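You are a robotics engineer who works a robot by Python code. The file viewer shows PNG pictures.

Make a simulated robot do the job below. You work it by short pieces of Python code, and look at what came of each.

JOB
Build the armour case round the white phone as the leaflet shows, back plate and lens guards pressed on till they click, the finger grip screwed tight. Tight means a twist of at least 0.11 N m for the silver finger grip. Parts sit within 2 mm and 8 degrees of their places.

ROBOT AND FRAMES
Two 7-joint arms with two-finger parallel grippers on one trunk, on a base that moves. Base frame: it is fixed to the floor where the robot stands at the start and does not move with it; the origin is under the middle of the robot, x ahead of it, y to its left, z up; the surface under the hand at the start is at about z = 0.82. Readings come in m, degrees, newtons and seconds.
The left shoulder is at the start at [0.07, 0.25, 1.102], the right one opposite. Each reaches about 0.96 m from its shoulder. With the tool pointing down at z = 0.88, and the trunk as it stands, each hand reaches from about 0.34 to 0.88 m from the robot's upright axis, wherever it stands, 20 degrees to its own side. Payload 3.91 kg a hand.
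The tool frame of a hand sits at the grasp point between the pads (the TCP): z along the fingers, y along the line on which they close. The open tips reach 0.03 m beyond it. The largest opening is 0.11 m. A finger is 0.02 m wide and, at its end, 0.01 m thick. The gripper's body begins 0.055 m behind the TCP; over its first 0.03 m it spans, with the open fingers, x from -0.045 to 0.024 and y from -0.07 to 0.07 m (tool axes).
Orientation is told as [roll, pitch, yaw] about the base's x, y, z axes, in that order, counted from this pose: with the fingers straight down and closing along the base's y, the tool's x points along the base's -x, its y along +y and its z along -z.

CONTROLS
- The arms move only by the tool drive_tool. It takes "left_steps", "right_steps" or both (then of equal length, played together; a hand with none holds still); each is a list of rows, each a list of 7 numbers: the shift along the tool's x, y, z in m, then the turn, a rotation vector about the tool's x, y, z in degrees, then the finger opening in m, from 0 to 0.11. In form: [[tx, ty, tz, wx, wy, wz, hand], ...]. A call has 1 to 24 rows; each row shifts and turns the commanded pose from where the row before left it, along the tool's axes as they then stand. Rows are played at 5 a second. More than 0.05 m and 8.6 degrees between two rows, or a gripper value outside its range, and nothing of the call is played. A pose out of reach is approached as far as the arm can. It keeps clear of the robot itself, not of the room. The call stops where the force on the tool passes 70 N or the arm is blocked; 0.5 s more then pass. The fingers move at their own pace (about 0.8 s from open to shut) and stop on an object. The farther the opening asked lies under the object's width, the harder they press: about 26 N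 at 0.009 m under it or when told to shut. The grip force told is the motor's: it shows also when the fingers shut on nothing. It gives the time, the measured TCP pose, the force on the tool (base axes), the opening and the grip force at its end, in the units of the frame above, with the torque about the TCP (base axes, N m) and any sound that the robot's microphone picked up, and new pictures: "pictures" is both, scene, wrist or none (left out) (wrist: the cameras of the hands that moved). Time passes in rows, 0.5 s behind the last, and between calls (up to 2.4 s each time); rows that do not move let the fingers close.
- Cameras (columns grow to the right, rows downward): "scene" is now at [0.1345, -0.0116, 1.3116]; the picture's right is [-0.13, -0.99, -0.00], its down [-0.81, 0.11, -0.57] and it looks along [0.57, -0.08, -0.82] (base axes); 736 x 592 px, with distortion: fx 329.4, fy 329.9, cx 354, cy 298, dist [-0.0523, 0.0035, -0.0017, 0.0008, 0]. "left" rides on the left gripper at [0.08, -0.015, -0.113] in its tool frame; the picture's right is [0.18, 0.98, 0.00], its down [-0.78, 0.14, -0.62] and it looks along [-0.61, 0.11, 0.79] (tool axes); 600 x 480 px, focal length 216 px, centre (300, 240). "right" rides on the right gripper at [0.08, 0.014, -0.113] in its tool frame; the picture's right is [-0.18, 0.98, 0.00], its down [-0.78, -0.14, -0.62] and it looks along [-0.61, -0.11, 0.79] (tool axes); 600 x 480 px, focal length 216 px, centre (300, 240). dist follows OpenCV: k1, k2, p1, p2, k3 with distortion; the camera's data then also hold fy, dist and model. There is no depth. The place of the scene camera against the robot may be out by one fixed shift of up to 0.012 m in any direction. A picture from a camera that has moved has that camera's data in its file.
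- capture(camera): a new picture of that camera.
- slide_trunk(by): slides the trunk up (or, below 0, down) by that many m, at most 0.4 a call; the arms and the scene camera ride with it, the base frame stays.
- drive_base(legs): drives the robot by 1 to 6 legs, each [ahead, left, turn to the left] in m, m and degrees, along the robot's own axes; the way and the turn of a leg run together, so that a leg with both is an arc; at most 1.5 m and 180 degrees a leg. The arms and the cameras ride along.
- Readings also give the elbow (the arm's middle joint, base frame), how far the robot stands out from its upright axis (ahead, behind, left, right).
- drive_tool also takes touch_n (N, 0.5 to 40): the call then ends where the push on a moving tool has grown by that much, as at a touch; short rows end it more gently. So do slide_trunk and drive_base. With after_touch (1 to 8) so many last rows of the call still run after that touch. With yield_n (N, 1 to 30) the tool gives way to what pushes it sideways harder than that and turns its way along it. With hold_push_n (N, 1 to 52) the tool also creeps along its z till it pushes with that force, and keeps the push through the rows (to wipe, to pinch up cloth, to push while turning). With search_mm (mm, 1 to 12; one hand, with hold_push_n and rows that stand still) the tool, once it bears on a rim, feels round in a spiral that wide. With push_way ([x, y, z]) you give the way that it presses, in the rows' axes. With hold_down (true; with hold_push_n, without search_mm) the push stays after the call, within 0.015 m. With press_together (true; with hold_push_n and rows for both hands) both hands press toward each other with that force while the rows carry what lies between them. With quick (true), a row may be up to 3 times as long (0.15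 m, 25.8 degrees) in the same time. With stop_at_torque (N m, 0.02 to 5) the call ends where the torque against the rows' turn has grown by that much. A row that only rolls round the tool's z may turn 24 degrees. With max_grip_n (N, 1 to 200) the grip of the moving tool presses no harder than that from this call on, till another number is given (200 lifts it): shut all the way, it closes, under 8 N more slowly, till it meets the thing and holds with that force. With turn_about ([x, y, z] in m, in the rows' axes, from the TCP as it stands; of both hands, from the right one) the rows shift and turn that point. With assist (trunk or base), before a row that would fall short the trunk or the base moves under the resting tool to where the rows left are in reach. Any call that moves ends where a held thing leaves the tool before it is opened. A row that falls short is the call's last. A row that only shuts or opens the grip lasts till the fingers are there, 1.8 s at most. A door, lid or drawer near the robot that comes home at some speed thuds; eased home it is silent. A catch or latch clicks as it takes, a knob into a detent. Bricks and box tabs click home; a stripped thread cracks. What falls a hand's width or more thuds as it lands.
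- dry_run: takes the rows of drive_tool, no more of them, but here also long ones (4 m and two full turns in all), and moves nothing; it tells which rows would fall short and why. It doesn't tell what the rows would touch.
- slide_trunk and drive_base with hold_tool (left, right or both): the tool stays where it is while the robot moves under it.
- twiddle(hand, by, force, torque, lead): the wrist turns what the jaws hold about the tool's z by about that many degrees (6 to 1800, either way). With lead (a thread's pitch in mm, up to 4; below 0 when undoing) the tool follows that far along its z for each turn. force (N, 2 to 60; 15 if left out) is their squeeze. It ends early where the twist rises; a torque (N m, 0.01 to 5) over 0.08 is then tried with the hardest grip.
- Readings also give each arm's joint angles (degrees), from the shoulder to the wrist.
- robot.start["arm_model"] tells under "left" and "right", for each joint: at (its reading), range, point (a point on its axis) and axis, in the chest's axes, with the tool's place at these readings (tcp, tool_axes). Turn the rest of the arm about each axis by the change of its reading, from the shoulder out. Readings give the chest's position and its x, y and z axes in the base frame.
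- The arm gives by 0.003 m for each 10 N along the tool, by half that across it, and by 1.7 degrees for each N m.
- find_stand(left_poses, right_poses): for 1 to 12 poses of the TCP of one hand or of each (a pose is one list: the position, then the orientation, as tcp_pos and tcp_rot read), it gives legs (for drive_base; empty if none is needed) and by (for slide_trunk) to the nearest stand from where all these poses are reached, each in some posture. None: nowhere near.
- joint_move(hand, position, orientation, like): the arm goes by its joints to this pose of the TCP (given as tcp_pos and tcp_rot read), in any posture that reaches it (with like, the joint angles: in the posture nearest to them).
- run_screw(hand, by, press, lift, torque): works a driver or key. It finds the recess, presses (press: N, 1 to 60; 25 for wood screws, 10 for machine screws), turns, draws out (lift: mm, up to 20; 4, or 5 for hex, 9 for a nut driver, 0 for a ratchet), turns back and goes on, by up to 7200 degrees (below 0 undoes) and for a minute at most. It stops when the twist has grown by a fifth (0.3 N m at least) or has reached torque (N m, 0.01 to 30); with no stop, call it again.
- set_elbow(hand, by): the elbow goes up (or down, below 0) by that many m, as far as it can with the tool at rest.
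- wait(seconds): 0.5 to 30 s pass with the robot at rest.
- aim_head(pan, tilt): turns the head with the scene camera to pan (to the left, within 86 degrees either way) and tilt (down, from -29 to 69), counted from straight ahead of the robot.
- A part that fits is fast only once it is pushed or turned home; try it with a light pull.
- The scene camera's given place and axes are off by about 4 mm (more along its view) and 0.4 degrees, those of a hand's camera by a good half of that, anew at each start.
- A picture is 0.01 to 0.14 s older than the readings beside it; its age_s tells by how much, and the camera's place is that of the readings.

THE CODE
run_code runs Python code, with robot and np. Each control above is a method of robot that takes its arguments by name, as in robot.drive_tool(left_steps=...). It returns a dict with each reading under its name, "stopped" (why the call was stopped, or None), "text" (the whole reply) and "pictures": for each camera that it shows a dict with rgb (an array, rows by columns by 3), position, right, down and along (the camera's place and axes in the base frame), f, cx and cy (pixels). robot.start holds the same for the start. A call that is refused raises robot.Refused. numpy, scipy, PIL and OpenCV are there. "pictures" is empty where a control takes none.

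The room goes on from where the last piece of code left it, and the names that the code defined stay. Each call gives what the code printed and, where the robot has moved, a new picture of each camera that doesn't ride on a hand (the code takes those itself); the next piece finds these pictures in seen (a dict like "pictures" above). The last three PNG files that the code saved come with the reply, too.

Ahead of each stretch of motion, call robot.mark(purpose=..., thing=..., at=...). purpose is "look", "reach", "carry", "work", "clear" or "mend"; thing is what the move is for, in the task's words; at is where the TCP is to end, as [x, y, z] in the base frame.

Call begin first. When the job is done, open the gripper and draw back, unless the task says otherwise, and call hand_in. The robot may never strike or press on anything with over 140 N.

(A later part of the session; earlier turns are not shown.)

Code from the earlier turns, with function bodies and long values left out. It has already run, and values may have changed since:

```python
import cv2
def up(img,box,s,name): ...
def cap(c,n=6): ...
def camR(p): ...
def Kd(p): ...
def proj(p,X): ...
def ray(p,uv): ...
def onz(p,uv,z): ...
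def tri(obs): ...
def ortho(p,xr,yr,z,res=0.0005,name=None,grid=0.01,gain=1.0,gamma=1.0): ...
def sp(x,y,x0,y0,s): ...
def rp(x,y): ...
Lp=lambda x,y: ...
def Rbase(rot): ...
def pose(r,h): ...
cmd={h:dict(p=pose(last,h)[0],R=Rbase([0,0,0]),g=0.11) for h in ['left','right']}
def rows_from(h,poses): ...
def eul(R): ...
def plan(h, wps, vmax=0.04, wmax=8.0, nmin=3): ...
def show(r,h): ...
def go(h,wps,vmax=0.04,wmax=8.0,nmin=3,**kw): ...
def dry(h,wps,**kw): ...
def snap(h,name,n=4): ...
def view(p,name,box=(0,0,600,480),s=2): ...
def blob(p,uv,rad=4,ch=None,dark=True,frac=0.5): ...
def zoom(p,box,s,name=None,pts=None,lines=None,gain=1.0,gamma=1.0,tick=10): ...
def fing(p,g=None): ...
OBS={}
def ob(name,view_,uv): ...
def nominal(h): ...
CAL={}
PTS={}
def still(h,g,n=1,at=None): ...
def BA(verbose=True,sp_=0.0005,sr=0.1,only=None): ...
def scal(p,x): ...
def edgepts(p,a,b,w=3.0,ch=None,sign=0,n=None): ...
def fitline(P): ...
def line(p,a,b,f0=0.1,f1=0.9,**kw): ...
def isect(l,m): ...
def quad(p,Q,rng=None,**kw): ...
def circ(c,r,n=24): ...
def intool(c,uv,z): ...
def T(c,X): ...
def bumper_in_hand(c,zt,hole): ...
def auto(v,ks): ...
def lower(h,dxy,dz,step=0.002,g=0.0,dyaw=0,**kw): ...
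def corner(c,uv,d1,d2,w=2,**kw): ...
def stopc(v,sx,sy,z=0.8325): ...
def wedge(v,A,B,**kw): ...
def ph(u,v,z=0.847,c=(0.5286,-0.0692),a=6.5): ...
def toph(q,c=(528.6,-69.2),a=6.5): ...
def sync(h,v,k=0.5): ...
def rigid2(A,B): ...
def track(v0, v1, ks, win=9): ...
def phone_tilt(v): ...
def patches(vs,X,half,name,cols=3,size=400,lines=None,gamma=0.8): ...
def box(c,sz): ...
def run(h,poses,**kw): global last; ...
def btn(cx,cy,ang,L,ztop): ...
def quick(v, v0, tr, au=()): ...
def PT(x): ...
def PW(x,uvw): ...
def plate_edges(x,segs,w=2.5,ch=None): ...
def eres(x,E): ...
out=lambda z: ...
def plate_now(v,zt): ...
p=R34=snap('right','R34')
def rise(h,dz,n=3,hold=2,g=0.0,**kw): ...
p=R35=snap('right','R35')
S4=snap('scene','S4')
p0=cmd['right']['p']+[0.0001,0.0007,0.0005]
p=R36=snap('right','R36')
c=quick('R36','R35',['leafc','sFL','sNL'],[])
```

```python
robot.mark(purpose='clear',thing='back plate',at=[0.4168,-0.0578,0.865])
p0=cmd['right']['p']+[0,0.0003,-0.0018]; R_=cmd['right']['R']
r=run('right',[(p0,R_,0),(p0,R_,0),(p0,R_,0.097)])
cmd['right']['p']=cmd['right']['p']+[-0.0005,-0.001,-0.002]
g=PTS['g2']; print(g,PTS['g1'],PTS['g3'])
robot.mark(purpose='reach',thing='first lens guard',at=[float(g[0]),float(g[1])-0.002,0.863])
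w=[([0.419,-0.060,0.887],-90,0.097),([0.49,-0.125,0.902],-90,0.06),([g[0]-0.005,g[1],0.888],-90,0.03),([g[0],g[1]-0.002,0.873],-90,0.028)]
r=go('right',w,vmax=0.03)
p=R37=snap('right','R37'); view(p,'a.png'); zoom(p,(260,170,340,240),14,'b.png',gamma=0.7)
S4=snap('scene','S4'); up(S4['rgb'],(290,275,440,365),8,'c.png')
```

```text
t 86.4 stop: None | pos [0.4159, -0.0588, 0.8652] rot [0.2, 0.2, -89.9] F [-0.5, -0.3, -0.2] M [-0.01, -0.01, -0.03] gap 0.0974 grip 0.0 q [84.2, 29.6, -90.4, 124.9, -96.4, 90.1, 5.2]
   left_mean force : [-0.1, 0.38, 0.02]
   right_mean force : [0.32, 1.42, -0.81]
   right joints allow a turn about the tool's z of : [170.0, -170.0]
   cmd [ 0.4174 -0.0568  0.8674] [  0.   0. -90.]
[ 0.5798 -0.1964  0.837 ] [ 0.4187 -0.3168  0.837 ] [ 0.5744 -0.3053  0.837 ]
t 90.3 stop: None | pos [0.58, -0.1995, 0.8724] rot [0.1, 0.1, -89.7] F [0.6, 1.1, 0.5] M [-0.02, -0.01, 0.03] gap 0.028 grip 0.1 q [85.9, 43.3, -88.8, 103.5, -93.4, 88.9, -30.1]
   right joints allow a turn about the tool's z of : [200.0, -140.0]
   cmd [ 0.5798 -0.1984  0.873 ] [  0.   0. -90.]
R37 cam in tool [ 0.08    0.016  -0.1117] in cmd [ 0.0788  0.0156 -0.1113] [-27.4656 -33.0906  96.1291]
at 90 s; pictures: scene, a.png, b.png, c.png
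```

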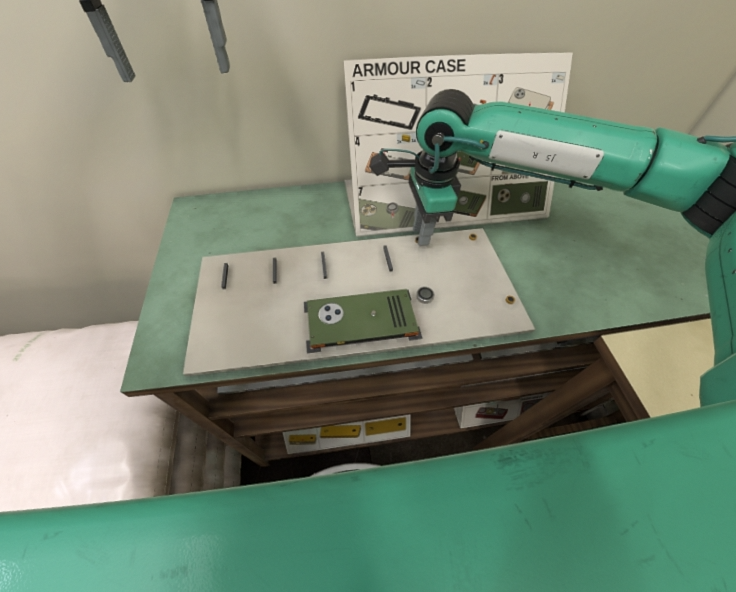

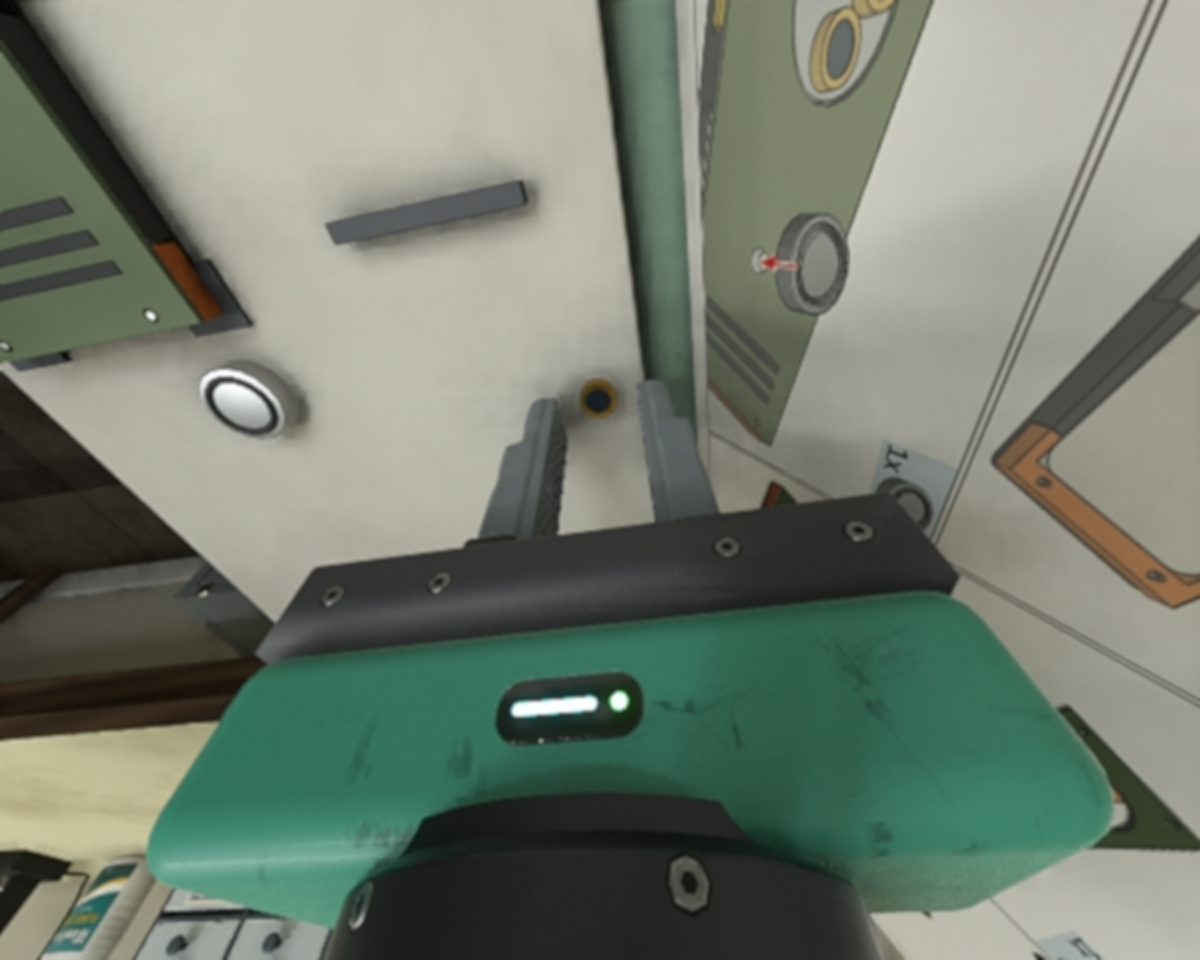

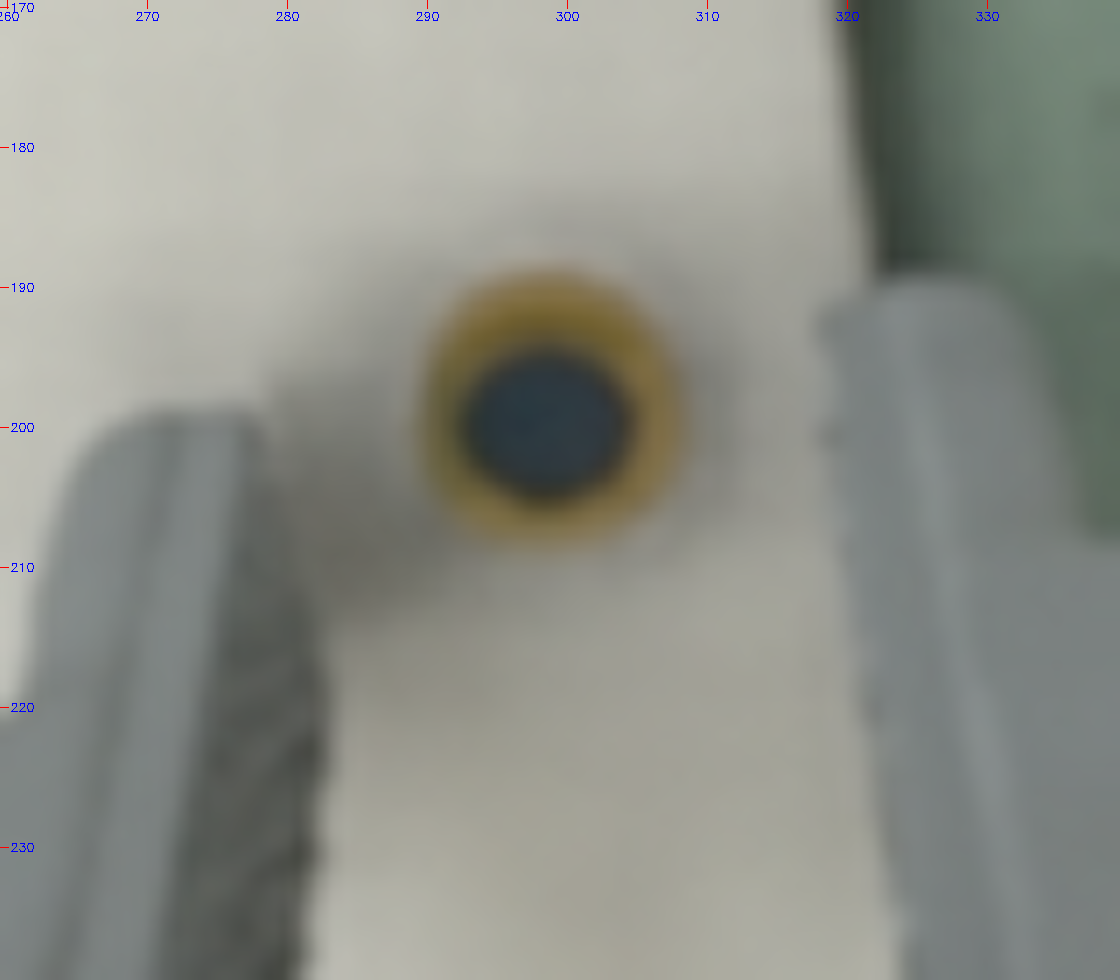

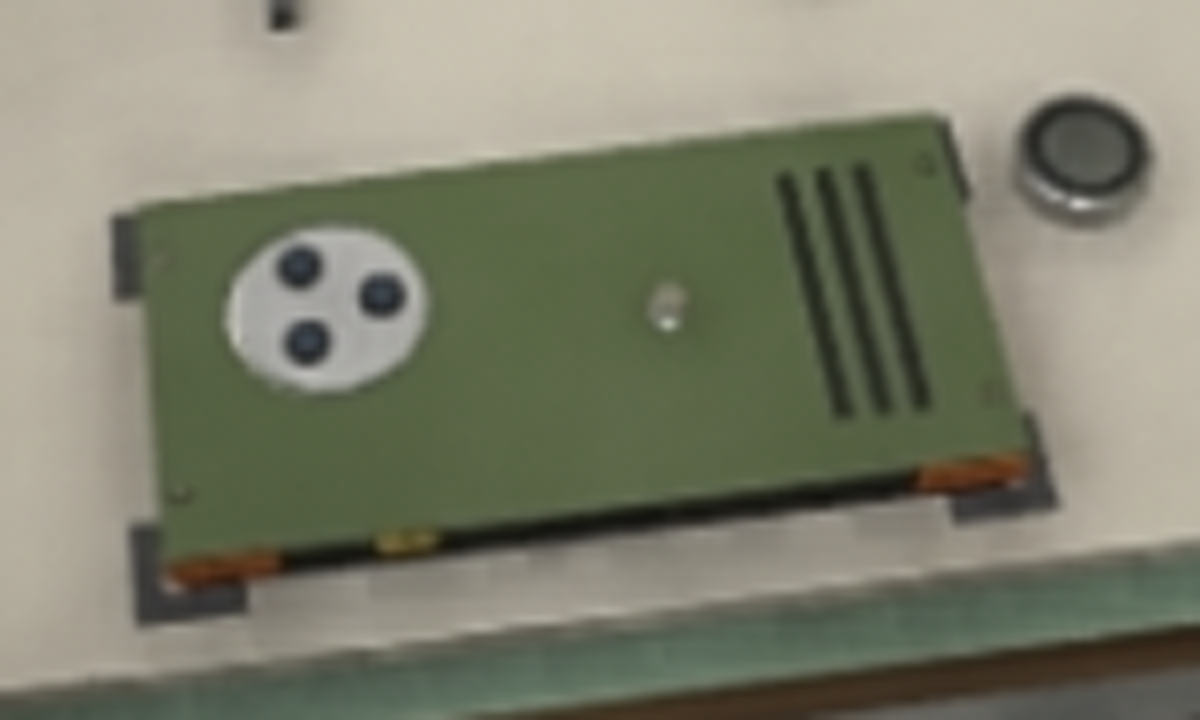

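```python
c=quick('R37','R36',[],['g2'])
g=PTS['g2']
ps=plan('right',[([g[0]+0.0002,g[1]-0.002,0.8628],-90,0.024)],vmax=0.005)
r=run('right',ps+still('right',0.0,1,ps[-1]),max_grip_n=26)
p=R38=snap('right','R38'); c=quick('R38','R37',[],[])
def guard_in_hand(c,z,uv0=None):
    uv=blob(c,(298.5,204) if uv0 is None else uv0,8,0); return uv,intool(c,uv,z)
gz=c['tcp'][2]-0.837; guv,gt=guard_in_hand(c,gz); print(guv,gt)
zoom(p,(260,170,340,240),14,'c.png',gamma=0.7)
assert 0.012<r['right_finger_gap']<0.017
L=PTS['lF']; tgt=np.array([L[0]-gt[1],L[1]-gt[0],0.8465+0.003+0.0055+gz])
robot.mark(purpose='carry',thing='first lens guard',at=[float(tgt[0]),float(tgt[1]),0.876])
p0=cmd['right']['p']
r=go('right',[(p0+[-0.003,0.003,0.022],-90,0),((p0+tgt)/2*[1,1,0]+[0,0,0.904],-90,0),(tgt+[0.003,-0.004,0.012],-90,0),(tgt,-90,0)],vmax=0.03)
p=R39=snap('right','R39'); view(p,'a.png'); zoom(p,(240,160,350,250),11,'b.png',gamma=0.7)
```

```text
g2 [0.6 0.4]; 
R37 tcp [ 0.5805 -0.1991  0.8717] [  0.04   0.16 -89.7 ] -cmd [ 0.7 -0.7 -1.3] {'g2': 0.2}
t 91.7 stop: None | pos [0.5791, -0.197, 0.8626] rot [0.4, 0.2, -89.7] F [-0.7, 0.4, 1.5] M [0.0, 0.03, -0.02] gap 0.0132 grip 25.8 q [85.0, 43.3, -89.2, 103.5, -94.5, 87.9, -30.0]
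   right joints allow a turn about the tool's z of : [200.0, -140.0]
   cmd [ 0.58   -0.1984  0.8628] [  0.   0. -90.]
R38 cam in tool [ 0.0795  0.0168 -0.1133] in cmd [ 0.0806  0.0147 -0.1135] [-27.583  -33.1596  96.2004]
R38 tcp [ 0.5802 -0.1972  0.8629] [  0.37   0.2  -89.74] -cmd [0.2 1.2 0.1] {}
[299.1996 207.0319] [ 0.0012 -0.0002  0.0259]
t 95.8 stop: None | pos [0.4381, -0.0055, 0.8805] rot [-0.1, 0.2, -89.8] F [-0.4, 0.4, -0.3] M [0.04, -0.01, -0.02] gap 0.0132 grip 26.0 q [85.7, 21.3, -89.2, 116.9, -94.1, 91.0, 5.3]
   right joints allow a turn about the tool's z of : [170.0, -170.0]
   cmd [ 0.4371 -0.0059  0.8809] [  0.   0. -90.]
R39 cam in tool [ 0.0804  0.0141 -0.1121] in cmd [ 0.0805  0.015  -0.112 ] [-27.7005 -32.955   96.0791]
at 96 s; pictures: scene, c.png, a.png, b.png
```

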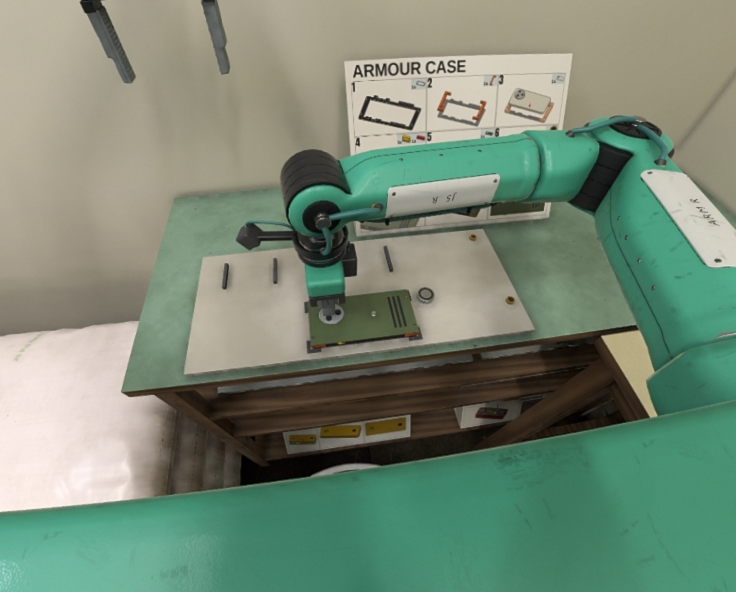

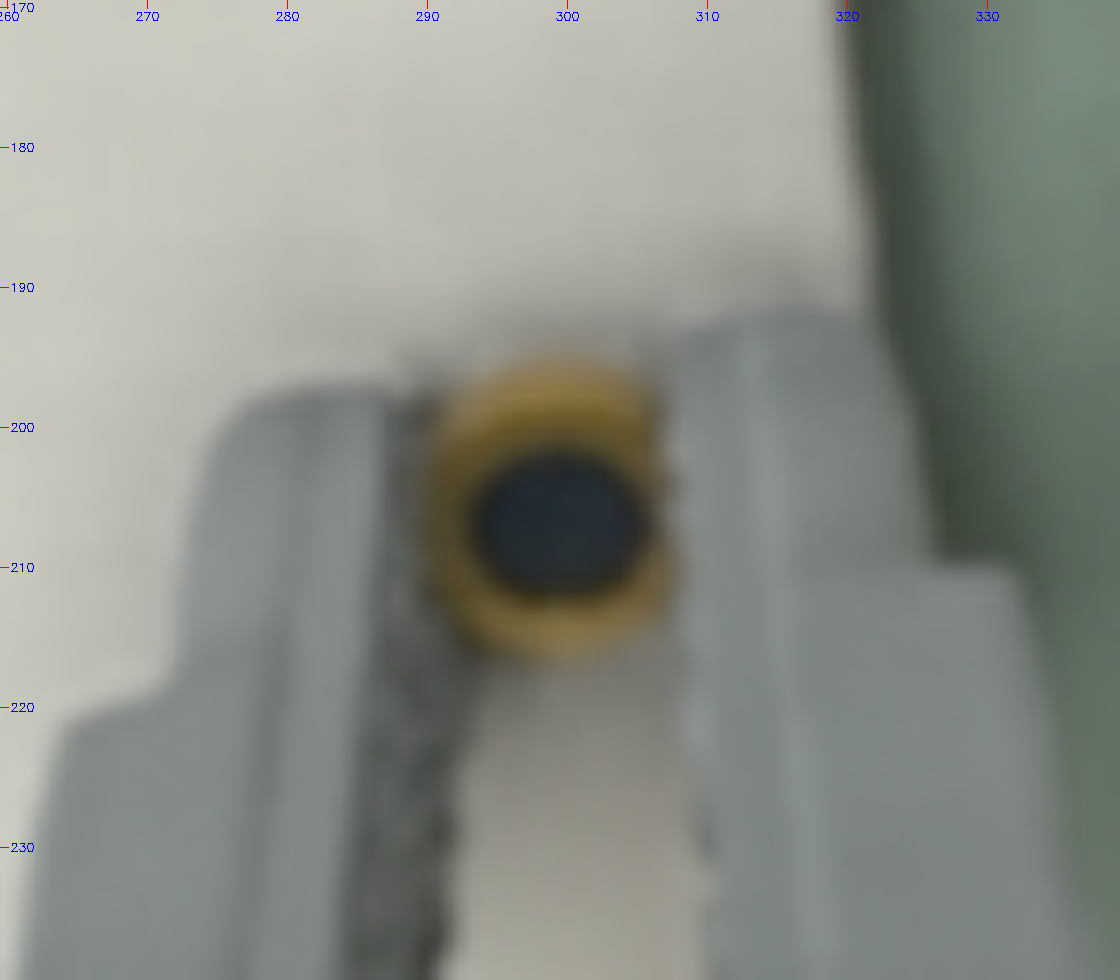

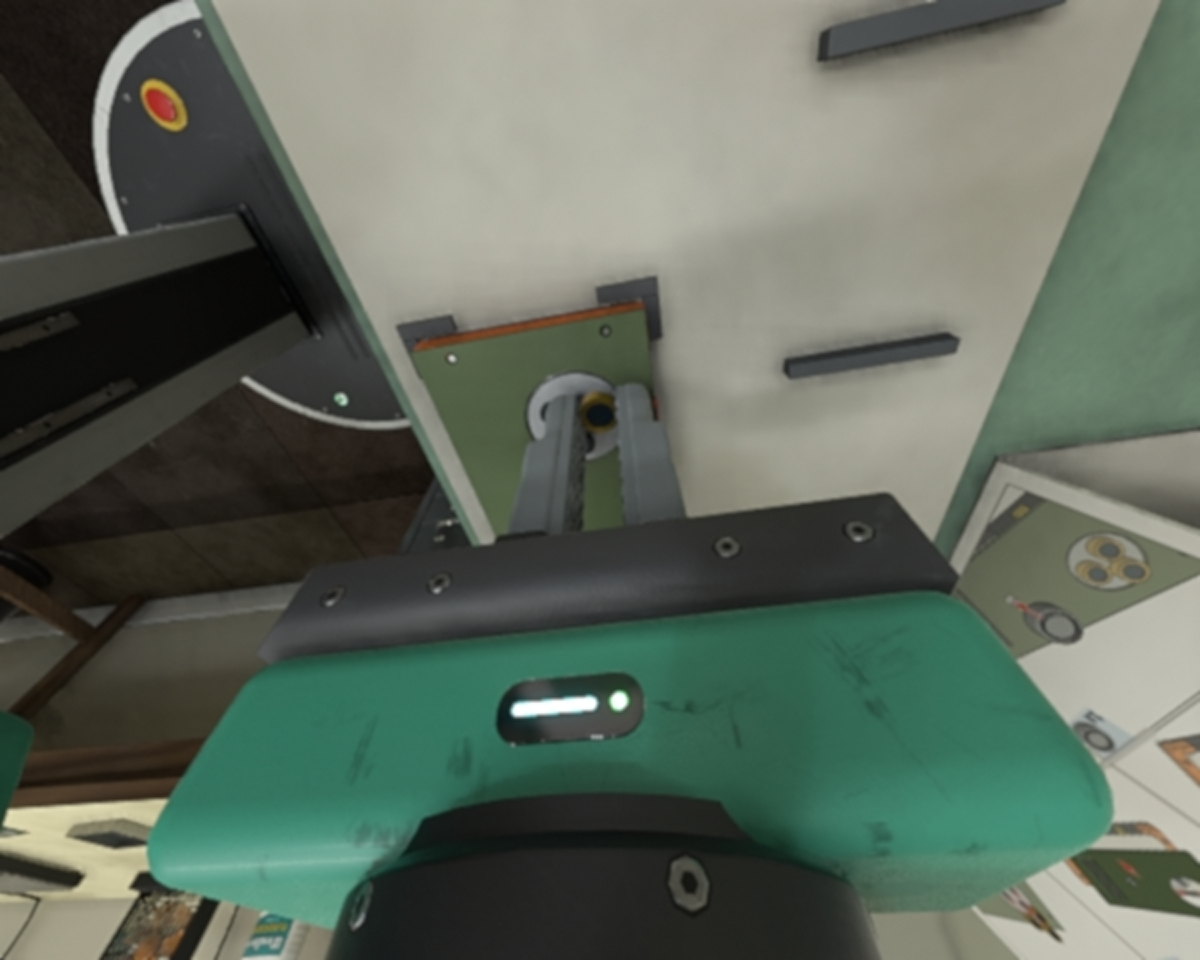

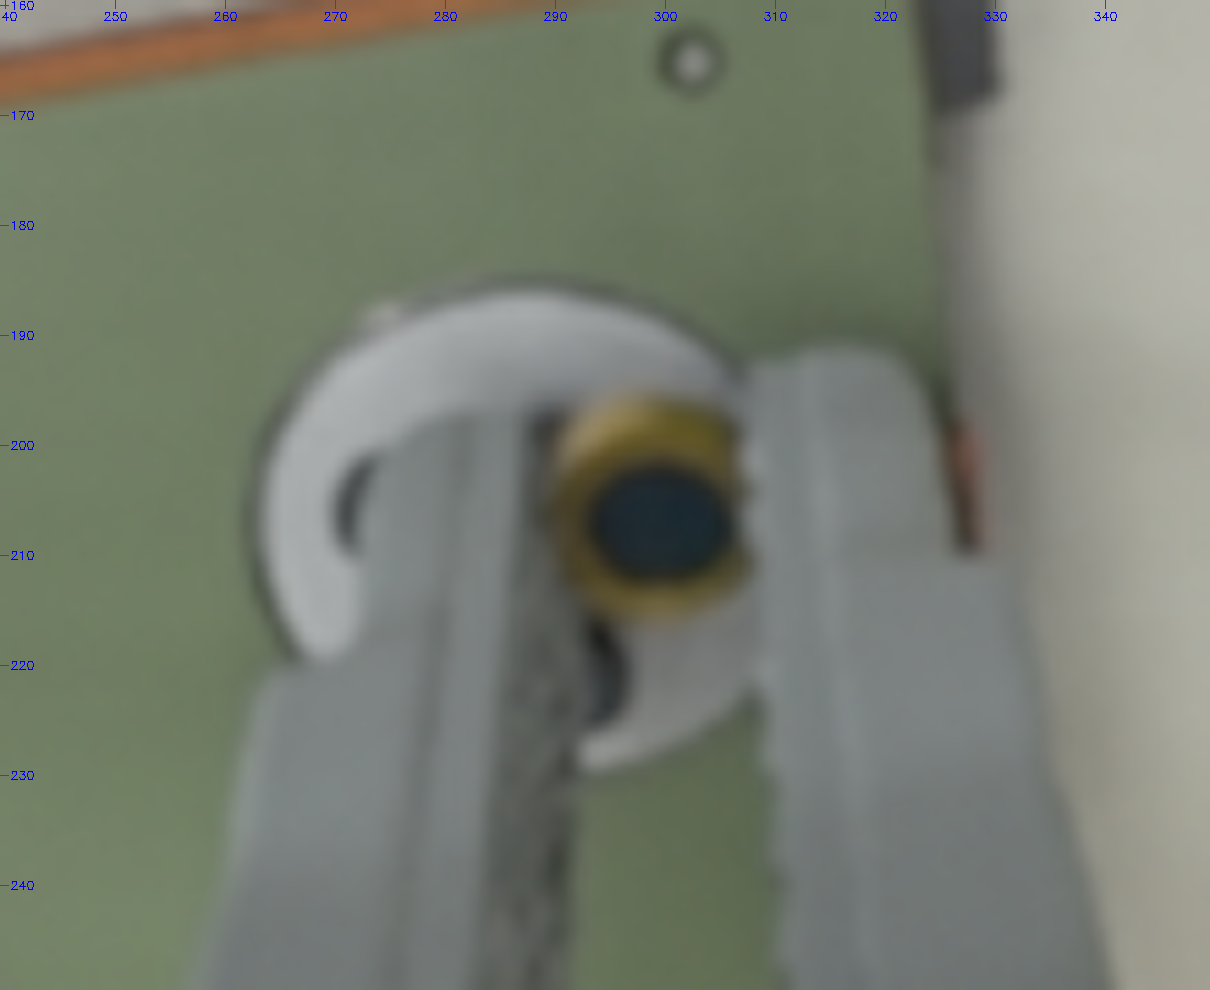

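```python
def ringc(c,uv,r):
    # middle of a dark ring: fit by radial symmetry
    g=c['rgb'].astype(float)@np.array([-0.5,1,-0.5]); g=cv2.GaussianBlur(g,(0,0),0.7)
    return blob(dict(rgb=np.repeat(g[...,None],3,2)),uv,r)
ZH=0.8447
c=CAL['R34']; H34=onz(c,[(216.7,84.6),(327.2,58.5)],ZH); L34={k:onz(c,OBS[k]['R34'],0.8457) for k in('lR','lN','lF')}; print(H34,np.linalg.norm(H34[0]-H34[1]),L34)
ST34=onz(c,(304.8,237),0.8495); print('stud',ST34)
ob('sFL','R39',corner(R39,Lp(657,276),Lp(596,288),Lp(661,335))); ob('sNL','R39',corner(R39,Lp(395,325),Lp(452,315),Lp(408,352))); ob('leafc','R39',Lp(998,458))
c=quick('R39','R36',[],[])
hs=[blob(c,Lp(451,358),3,2,False),blob(c,(302.5,165.2),3,2,False)]; H=onz(c,hs,0.8443); print(H,H-H34)
sh=(H-H34).mean(0)*[1,1,0]; L=L34['lR']+sh; print('target',L,'guard',T(c,gt))
tgt=np.array([L[0]-gt[1],L[1]-gt[0],0.8798]); sync('right','R39',0.5)
robot.mark(purpose='carry',thing='first lens guard',at=[float(tgt[0]),float(tgt[1]),0.876])
r=go('right',[(tgt,-90,0)],vmax=0.006)
p=R40=snap('right','R40'); zoom(p,(240,140,350,240),11,'b.png',gamma=0.7)
c=quick('R40','R39',['sFL','sNL','leafc'],[])
hs=[blob(c,q,3,2,False) for q in proj(c,H)]; H=onz(c,hs,0.8443); sh=(H-H34).mean(0)*[1,1,0]; L=L34['lR']+sh; print('target',L,'guard',T(c,gt+[0,0,0.0055]))
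```

```text
[[0.3881 0.0231 0.8447]
 [0.4444 0.0233 0.8447]] 0.056308812449654785 {'lR': array([ 0.4278, -0.0205,  0.8457]), 'lN': array([ 0.4188, -0.0045,  0.8457]), 'lF': array([ 0.437 , -0.0046,  0.8457])}
stud [ 0.4167 -0.0773  0.8495]
R39 tcp [ 0.4381 -0.0053  0.8801] [ -0.08   0.22 -89.84] -cmd [ 1.   0.7 -0.8] {'leafc': 0.8, 'sNL': 0.1, 'sFL': 0.3}
[[0.3886 0.0227 0.8443]
 [0.445  0.0225 0.8443]] [[ 0.0005 -0.0005 -0.0004]
 [ 0.0006 -0.0007 -0.0004]]
target [ 0.4284 -0.0211  0.8457] guard [ 0.4379 -0.004   0.8542]
t 97.3 stop: None | pos [0.4274, -0.0216, 0.8798] rot [-0.1, 0.2, -89.8] F [0.3, -0.2, -0.8] M [-0.02, 0.01, 0.02] gap 0.0132 grip 25.5 q [85.5, 23.8, -89.2, 120.0, -94.3, 91.0, 5.9]
   right joints allow a turn about the tool's z of : [170.0, -170.0]
   cmd [ 0.4286 -0.0223  0.8798] [  0.   0. -90.]
R40 cam in tool [ 0.0797  0.0153 -0.1111] in cmd [ 0.0801  0.014  -0.1114] [-27.6764 -33.1745  96.1414]
sFL [-0.1 -0.5] 0.06; sNL [ 0.  -0.2] 0.09; leafc [-0.3 -0.5] 0.24; 
R40 tcp [ 0.4278 -0.022   0.8793] [ -0.12   0.16 -89.88] -cmd [-0.7  0.3 -0.5] {'leafc': 0.6, 'sNL': 0.2, 'sFL': 0.2}
target [ 0.4284 -0.0208  0.8457] guard [ 0.4276 -0.0207  0.8479]
at 97 s; pictures: scene, b.png
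```

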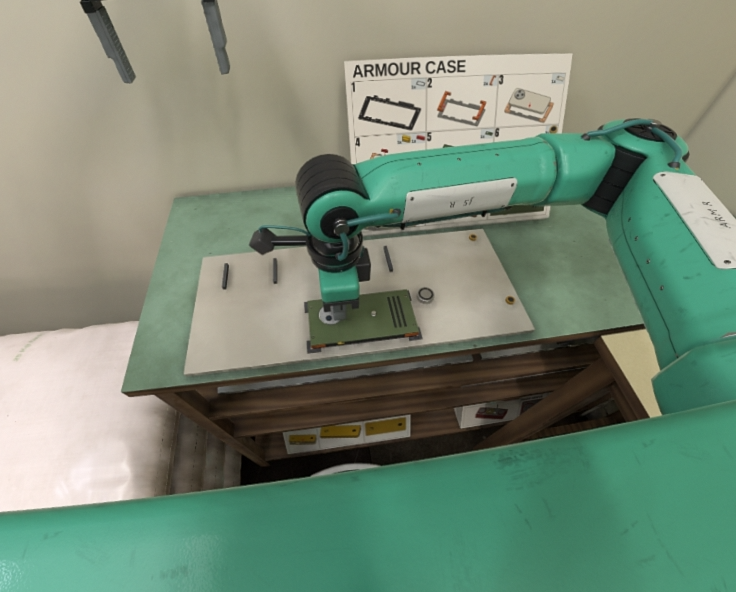

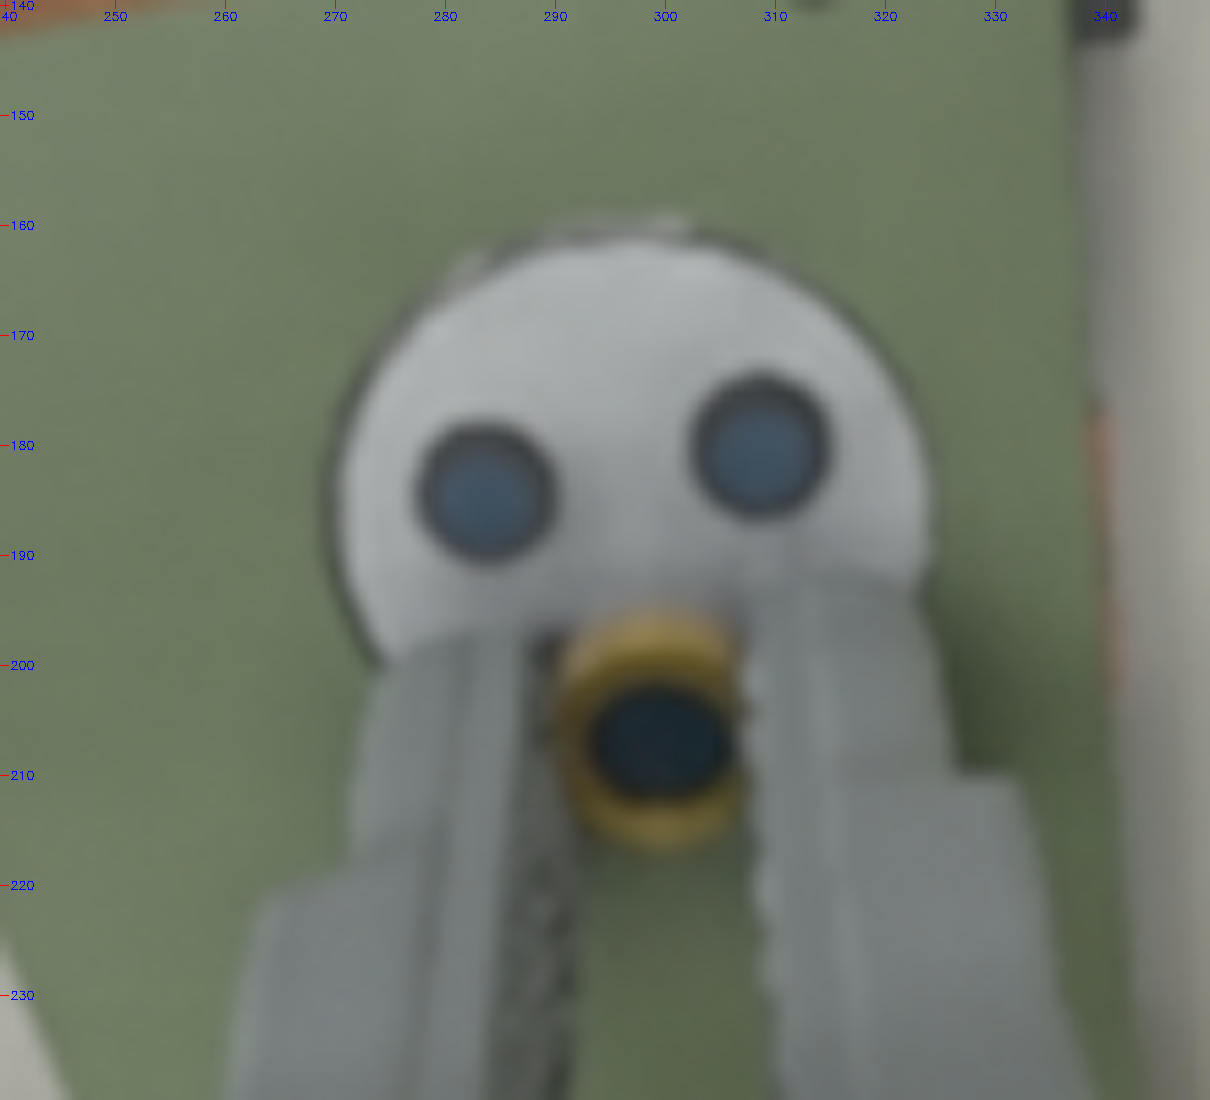

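```python
def lens_off(c,tk,refs,gt):
    d=[onz(c,blob(c,proj(c,L34[k]),9,0),0.8457)-L34[k] for k in refs]; L=L34[tk]+np.mean(d,0); G=T(c,gt+[0,0,0.0055])
    print('refs',np.round(np.array(d)*1000,1).tolist(),'target',L,'guard bottom',G,'need',((L-G)*1000).round(2)); return (L-G)[:2]
d=lens_off(CAL['R40'],'lR',['lN','lF'],gt)
r=lower('right',tuple(d*0.65+[0.0001,0]),0.006,0.0008,touch_n=3)
p=R41=snap('right','R41'); zoom(p,(240,140,350,240),11,'b.png',gamma=0.7)
c=quick('R41','R40',['sFL','sNL','leafc'],[]); print(guard_in_hand(c,gz)); d=lens_off(c,'lR',['lN','lF'],gt)
```

```text
refs [[0.5, -0.3, 0.0], [0.4, -0.3, 0.0]] target [ 0.4282 -0.0208  0.8457] guard bottom [ 0.4276 -0.0207  0.8479] need [ 0.66 -0.12 -2.19]
t 99.8 stop: stopped in row 9 (right hand): the force on the tool changed by as much as was asked; the commanded pose now lies on the row's line, as far along as the tool got | pos [0.4284, -0.0227, 0.8757] rot [0.3, 0.1, -89.8] F [-0.2, -1.5, 1.1] M [-0.01, 0.0, -0.01] gap 0.0132 grip 25.9 q [85.3, 23.7, -89.6, 120.0, -95.0, 90.8, 6.0]
   right joints allow a turn about the tool's z of : [170.0, -170.0]
   stopped in row 9 (right hand) : the force on the tool changed by as much as was asked; the commanded pose now lies on the row's line, as far along as the tool got
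   cmd [ 0.4291 -0.0224  0.8757] [  0.   0. -90.]
R41 cam in tool [ 0.0818  0.0151 -0.1125] in cmd [ 0.0814  0.0135 -0.1127] [-27.5562 -33.1102  96.1179]
sFL [0.3 0.1] 0.06; sNL [0.6 0.2] 0.07; leafc [-0.2 -0.8] 0.29; 
R41 tcp [ 0.4285 -0.0216  0.8759] [  0.29   0.12 -89.87] -cmd [-0.6  0.8  0.2] {'leafc': 0.9, 'sNL': 0.2, 'sFL': 0.2}
(array([299.4557, 207.1117]), array([0.0011, 0.    , 0.0259]))
refs [[0.7, -0.6, 0.0], [0.7, -0.5, 0.0]] target [ 0.4286 -0.021   0.8457] guard bottom [ 0.4285 -0.0203  0.8446] need [ 0.09 -0.68  1.14]
at 100 s; pictures: scene, b.png
```

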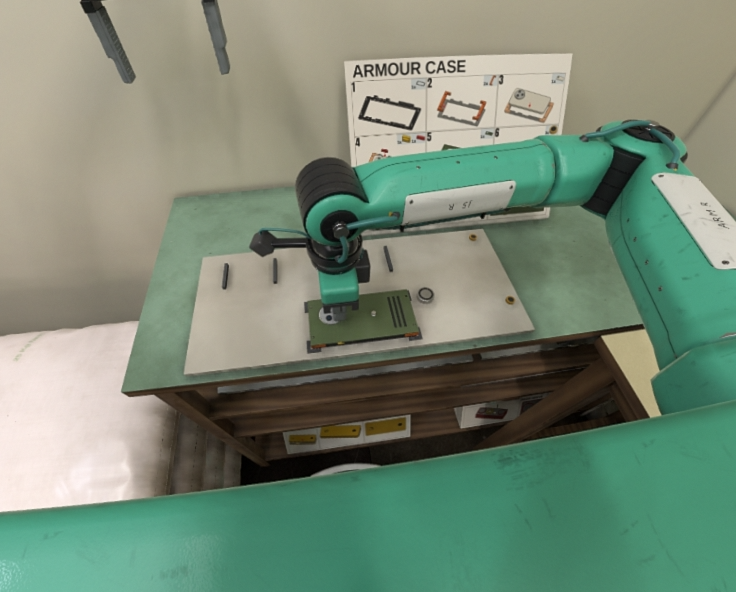

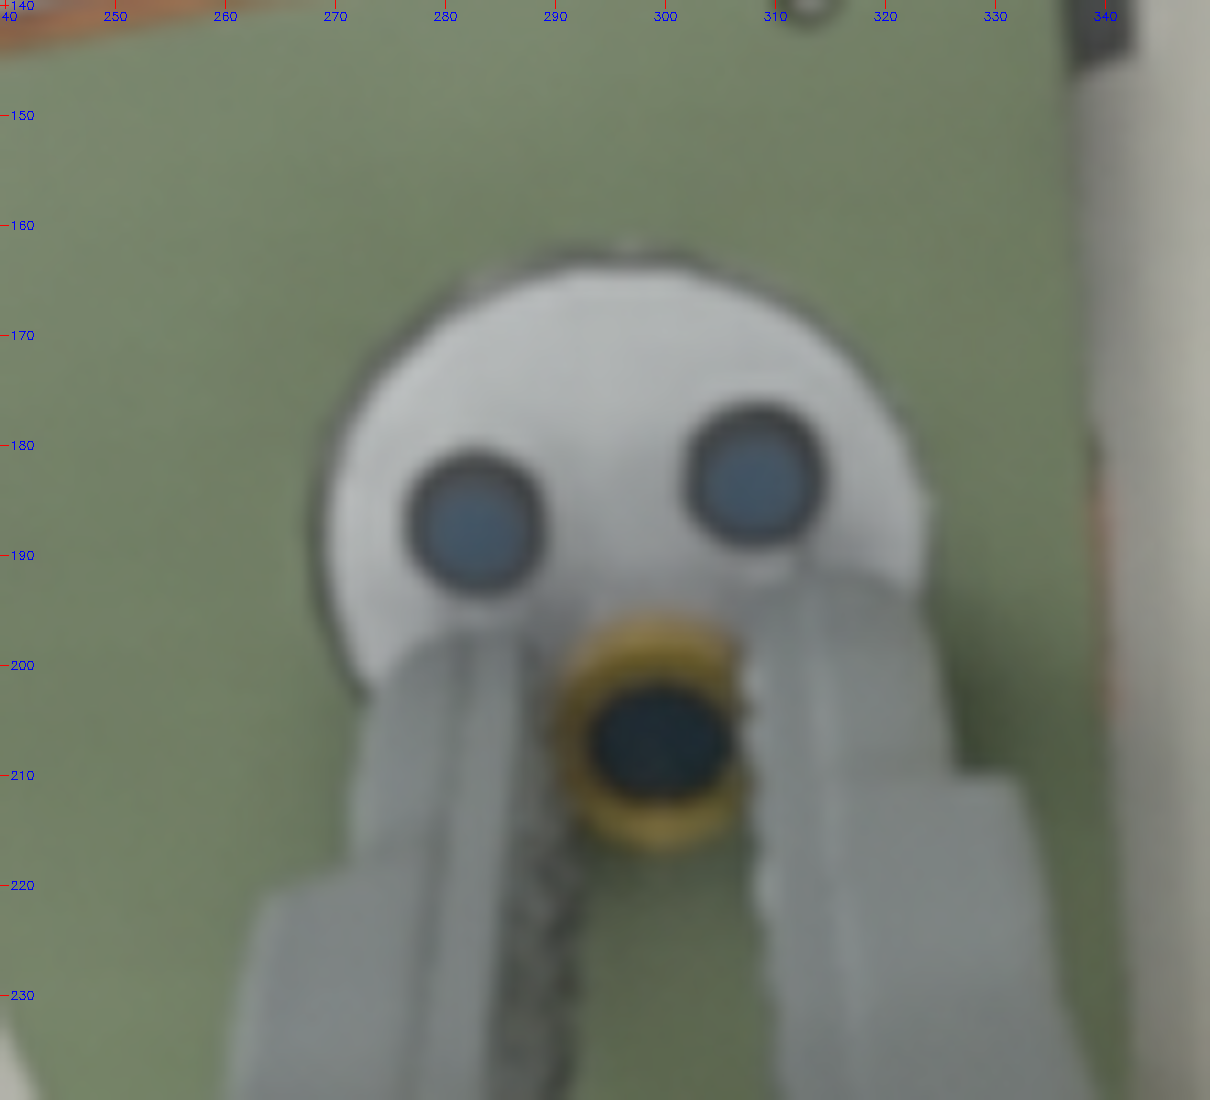

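```python
robot.mark(purpose='work',thing='first lens guard',at=[0.4285,-0.022,0.875])
p0=cmd['right']['p']+[0,-0.0003,0]
r=run('right',[(p0,cmd['right']['R'],0)]*6,hold_push_n=12)
p=R42=snap('right','R42'); zoom(p,(240,140,350,240),11,'b.png',gamma=0.7)
c=quick('R42','R41',['sFL','sNL','leafc'],[]); print(guard_in_hand(c,gz)); d=lens_off(c,'lR',['lN','lF'],gt)
```

```text
t 101.2 stop: None | pos [0.4274, -0.022, 0.8751] rot [0.3, 0.1, -89.8] F [0.4, 1.6, 12.1] M [-0.09, 0.05, -0.06] gap 0.0132 grip 25.9 q [85.2, 23.7, -89.6, 120.0, -95.1, 90.8, 5.9]
   left_mean force : [0.05, 0.2, 0.25]
   right_mean force : [0.4, 1.16, 11.33]
   right joints allow a turn about the tool's z of : [170.0, -170.0]
   cmd [ 0.4291 -0.0227  0.8757] [  0.   0. -90.]
R42 cam in tool [ 0.0794  0.0169 -0.1123] in cmd [ 0.08    0.0143 -0.1119] [-27.5905 -33.2092  96.0109]
sFL [0.2 1. ] 0.04; sNL [0.9 1.1] 0.03; leafc [-0.2  0.2] 0.24; 
R42 tcp [ 0.4284 -0.0217  0.8752] [  0.25   0.08 -89.84] -cmd [-0.7  1.  -0.5] {'leafc': 0.8, 'sNL': 0.2, 'sFL': 0.2}
(array([299.4801, 207.1988]), array([0.001 , 0.    , 0.0259]))
refs [[0.7, -0.3, 0.0], [0.7, -0.3, 0.0]] target [ 0.4286 -0.0208  0.8457] guard bottom [ 0.4283 -0.0205  0.8438] need [ 0.24 -0.3   1.85]
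at 101 s; pictures: scene, b.png
```

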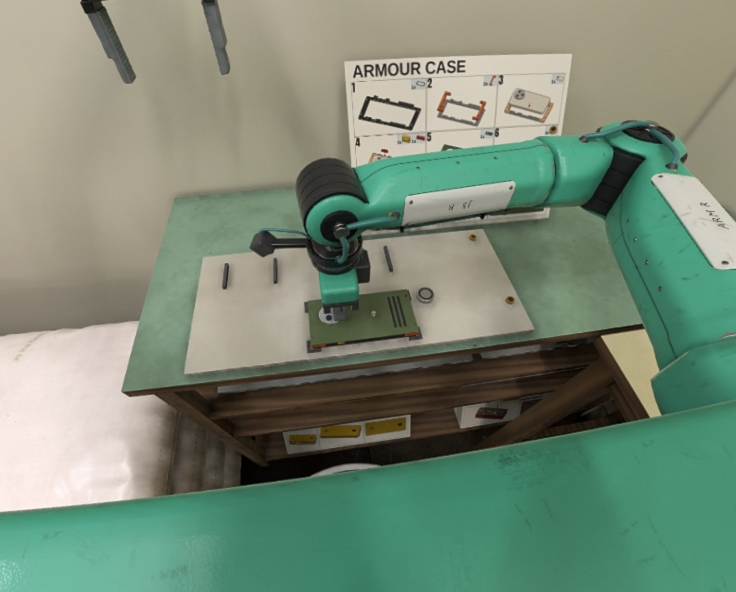

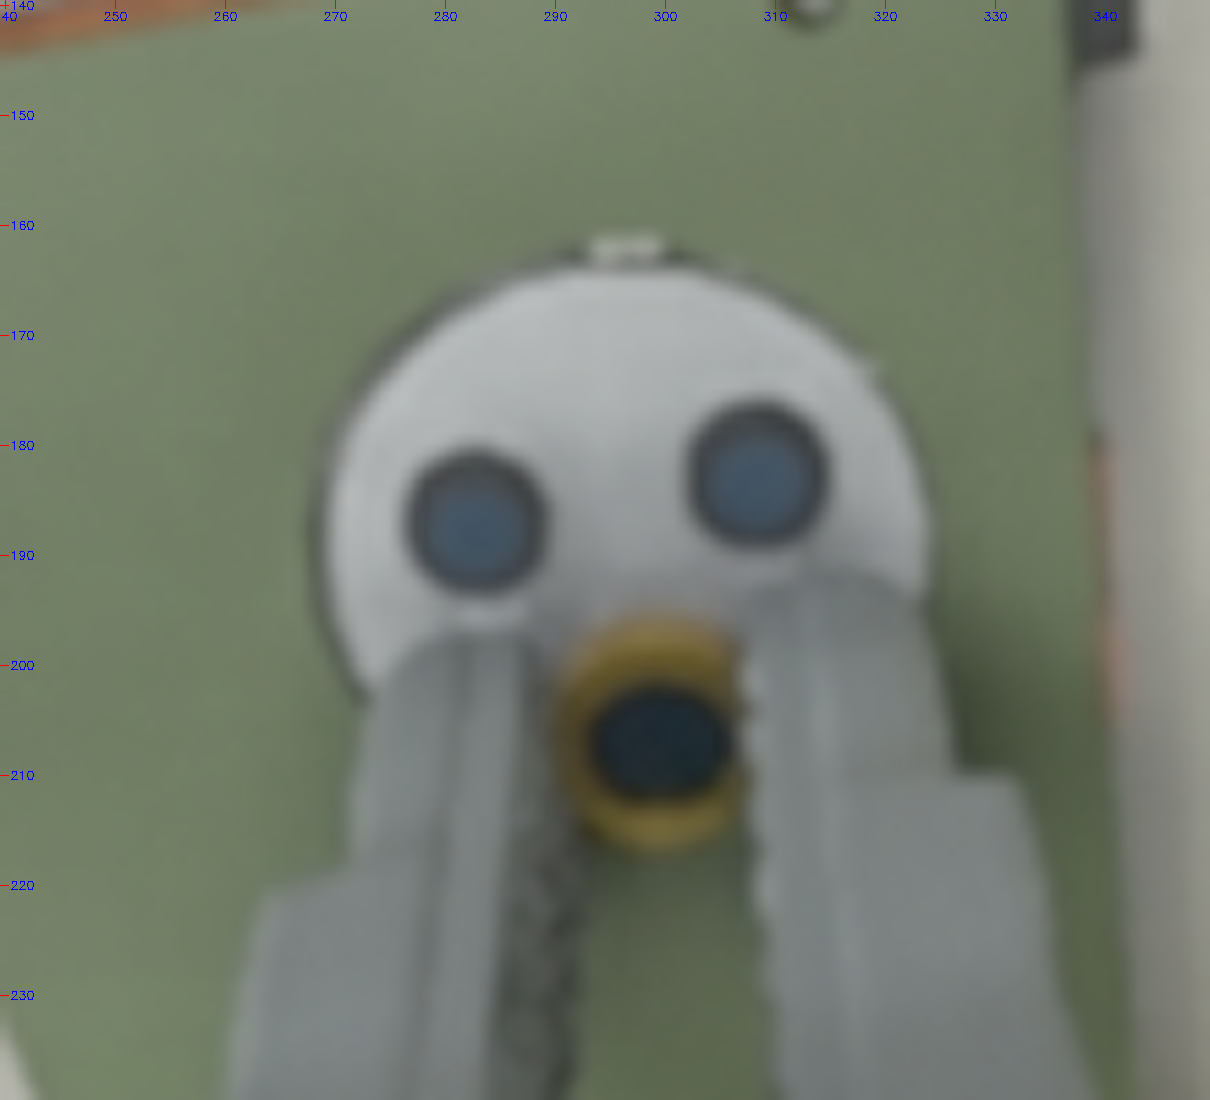

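```python
robot.mark(purpose='mend',thing='first lens guard',at=[0.4285,-0.022,0.8772])
cmd['right']['p'][2]=0.8710; p0=cmd['right']['p'].copy(); R_=cmd['right']['R']
r=run('right',[(p0+[0,0,0.003],R_,0.0),(p0+[0,0,0.003],R_,0.02),(p0+[0,0,0.005],R_,0.02),(p0+[0,0,0.0064],R_,0.02)])
p=R43=snap('right','R43'); zoom(p,(240,140,350,240),11,'b.png',gamma=0.7)
c=quick('R43','R42',['sFL','sNL','leafc'],[]); print(guard_in_hand(c,c['tcp'][2]-0.8493))
```

```text
t 102.6 stop: None | pos [0.4269, -0.0227, 0.8772] rot [0.2, 0.0, -89.8] F [-0.4, -0.1, 0.5] M [0.02, 0.03, -0.01] gap 0.0204 grip 0.1 q [85.3, 23.7, -89.4, 120.1, -94.8, 91.0, 6.0]
   right joints allow a turn about the tool's z of : [170.0, -170.0]
   heard : snap
   cmd [ 0.4291 -0.0227  0.8774] [  0.   0. -90.]
R43 cam in tool [ 0.0805  0.0164 -0.1129] in cmd [ 0.0806  0.0135 -0.1128] [-27.5599 -33.1191  96.1563]
sFL [0.3 0.7] 0.06; sNL [0.1 0.7] 0.06; leafc [0.8 0.9] 0.22; 
R43 tcp [ 0.4277 -0.022   0.877 ] [  0.15   0.03 -89.87] -cmd [-1.4  0.7 -0.4] {'leafc': 0.5, 'sNL': 0.1, 'sFL': 0.2}
(array([299.8593, 205.547 ]), array([0.0013, 0.0004, 0.0277]))
at 103 s; pictures: scene, b.png
```

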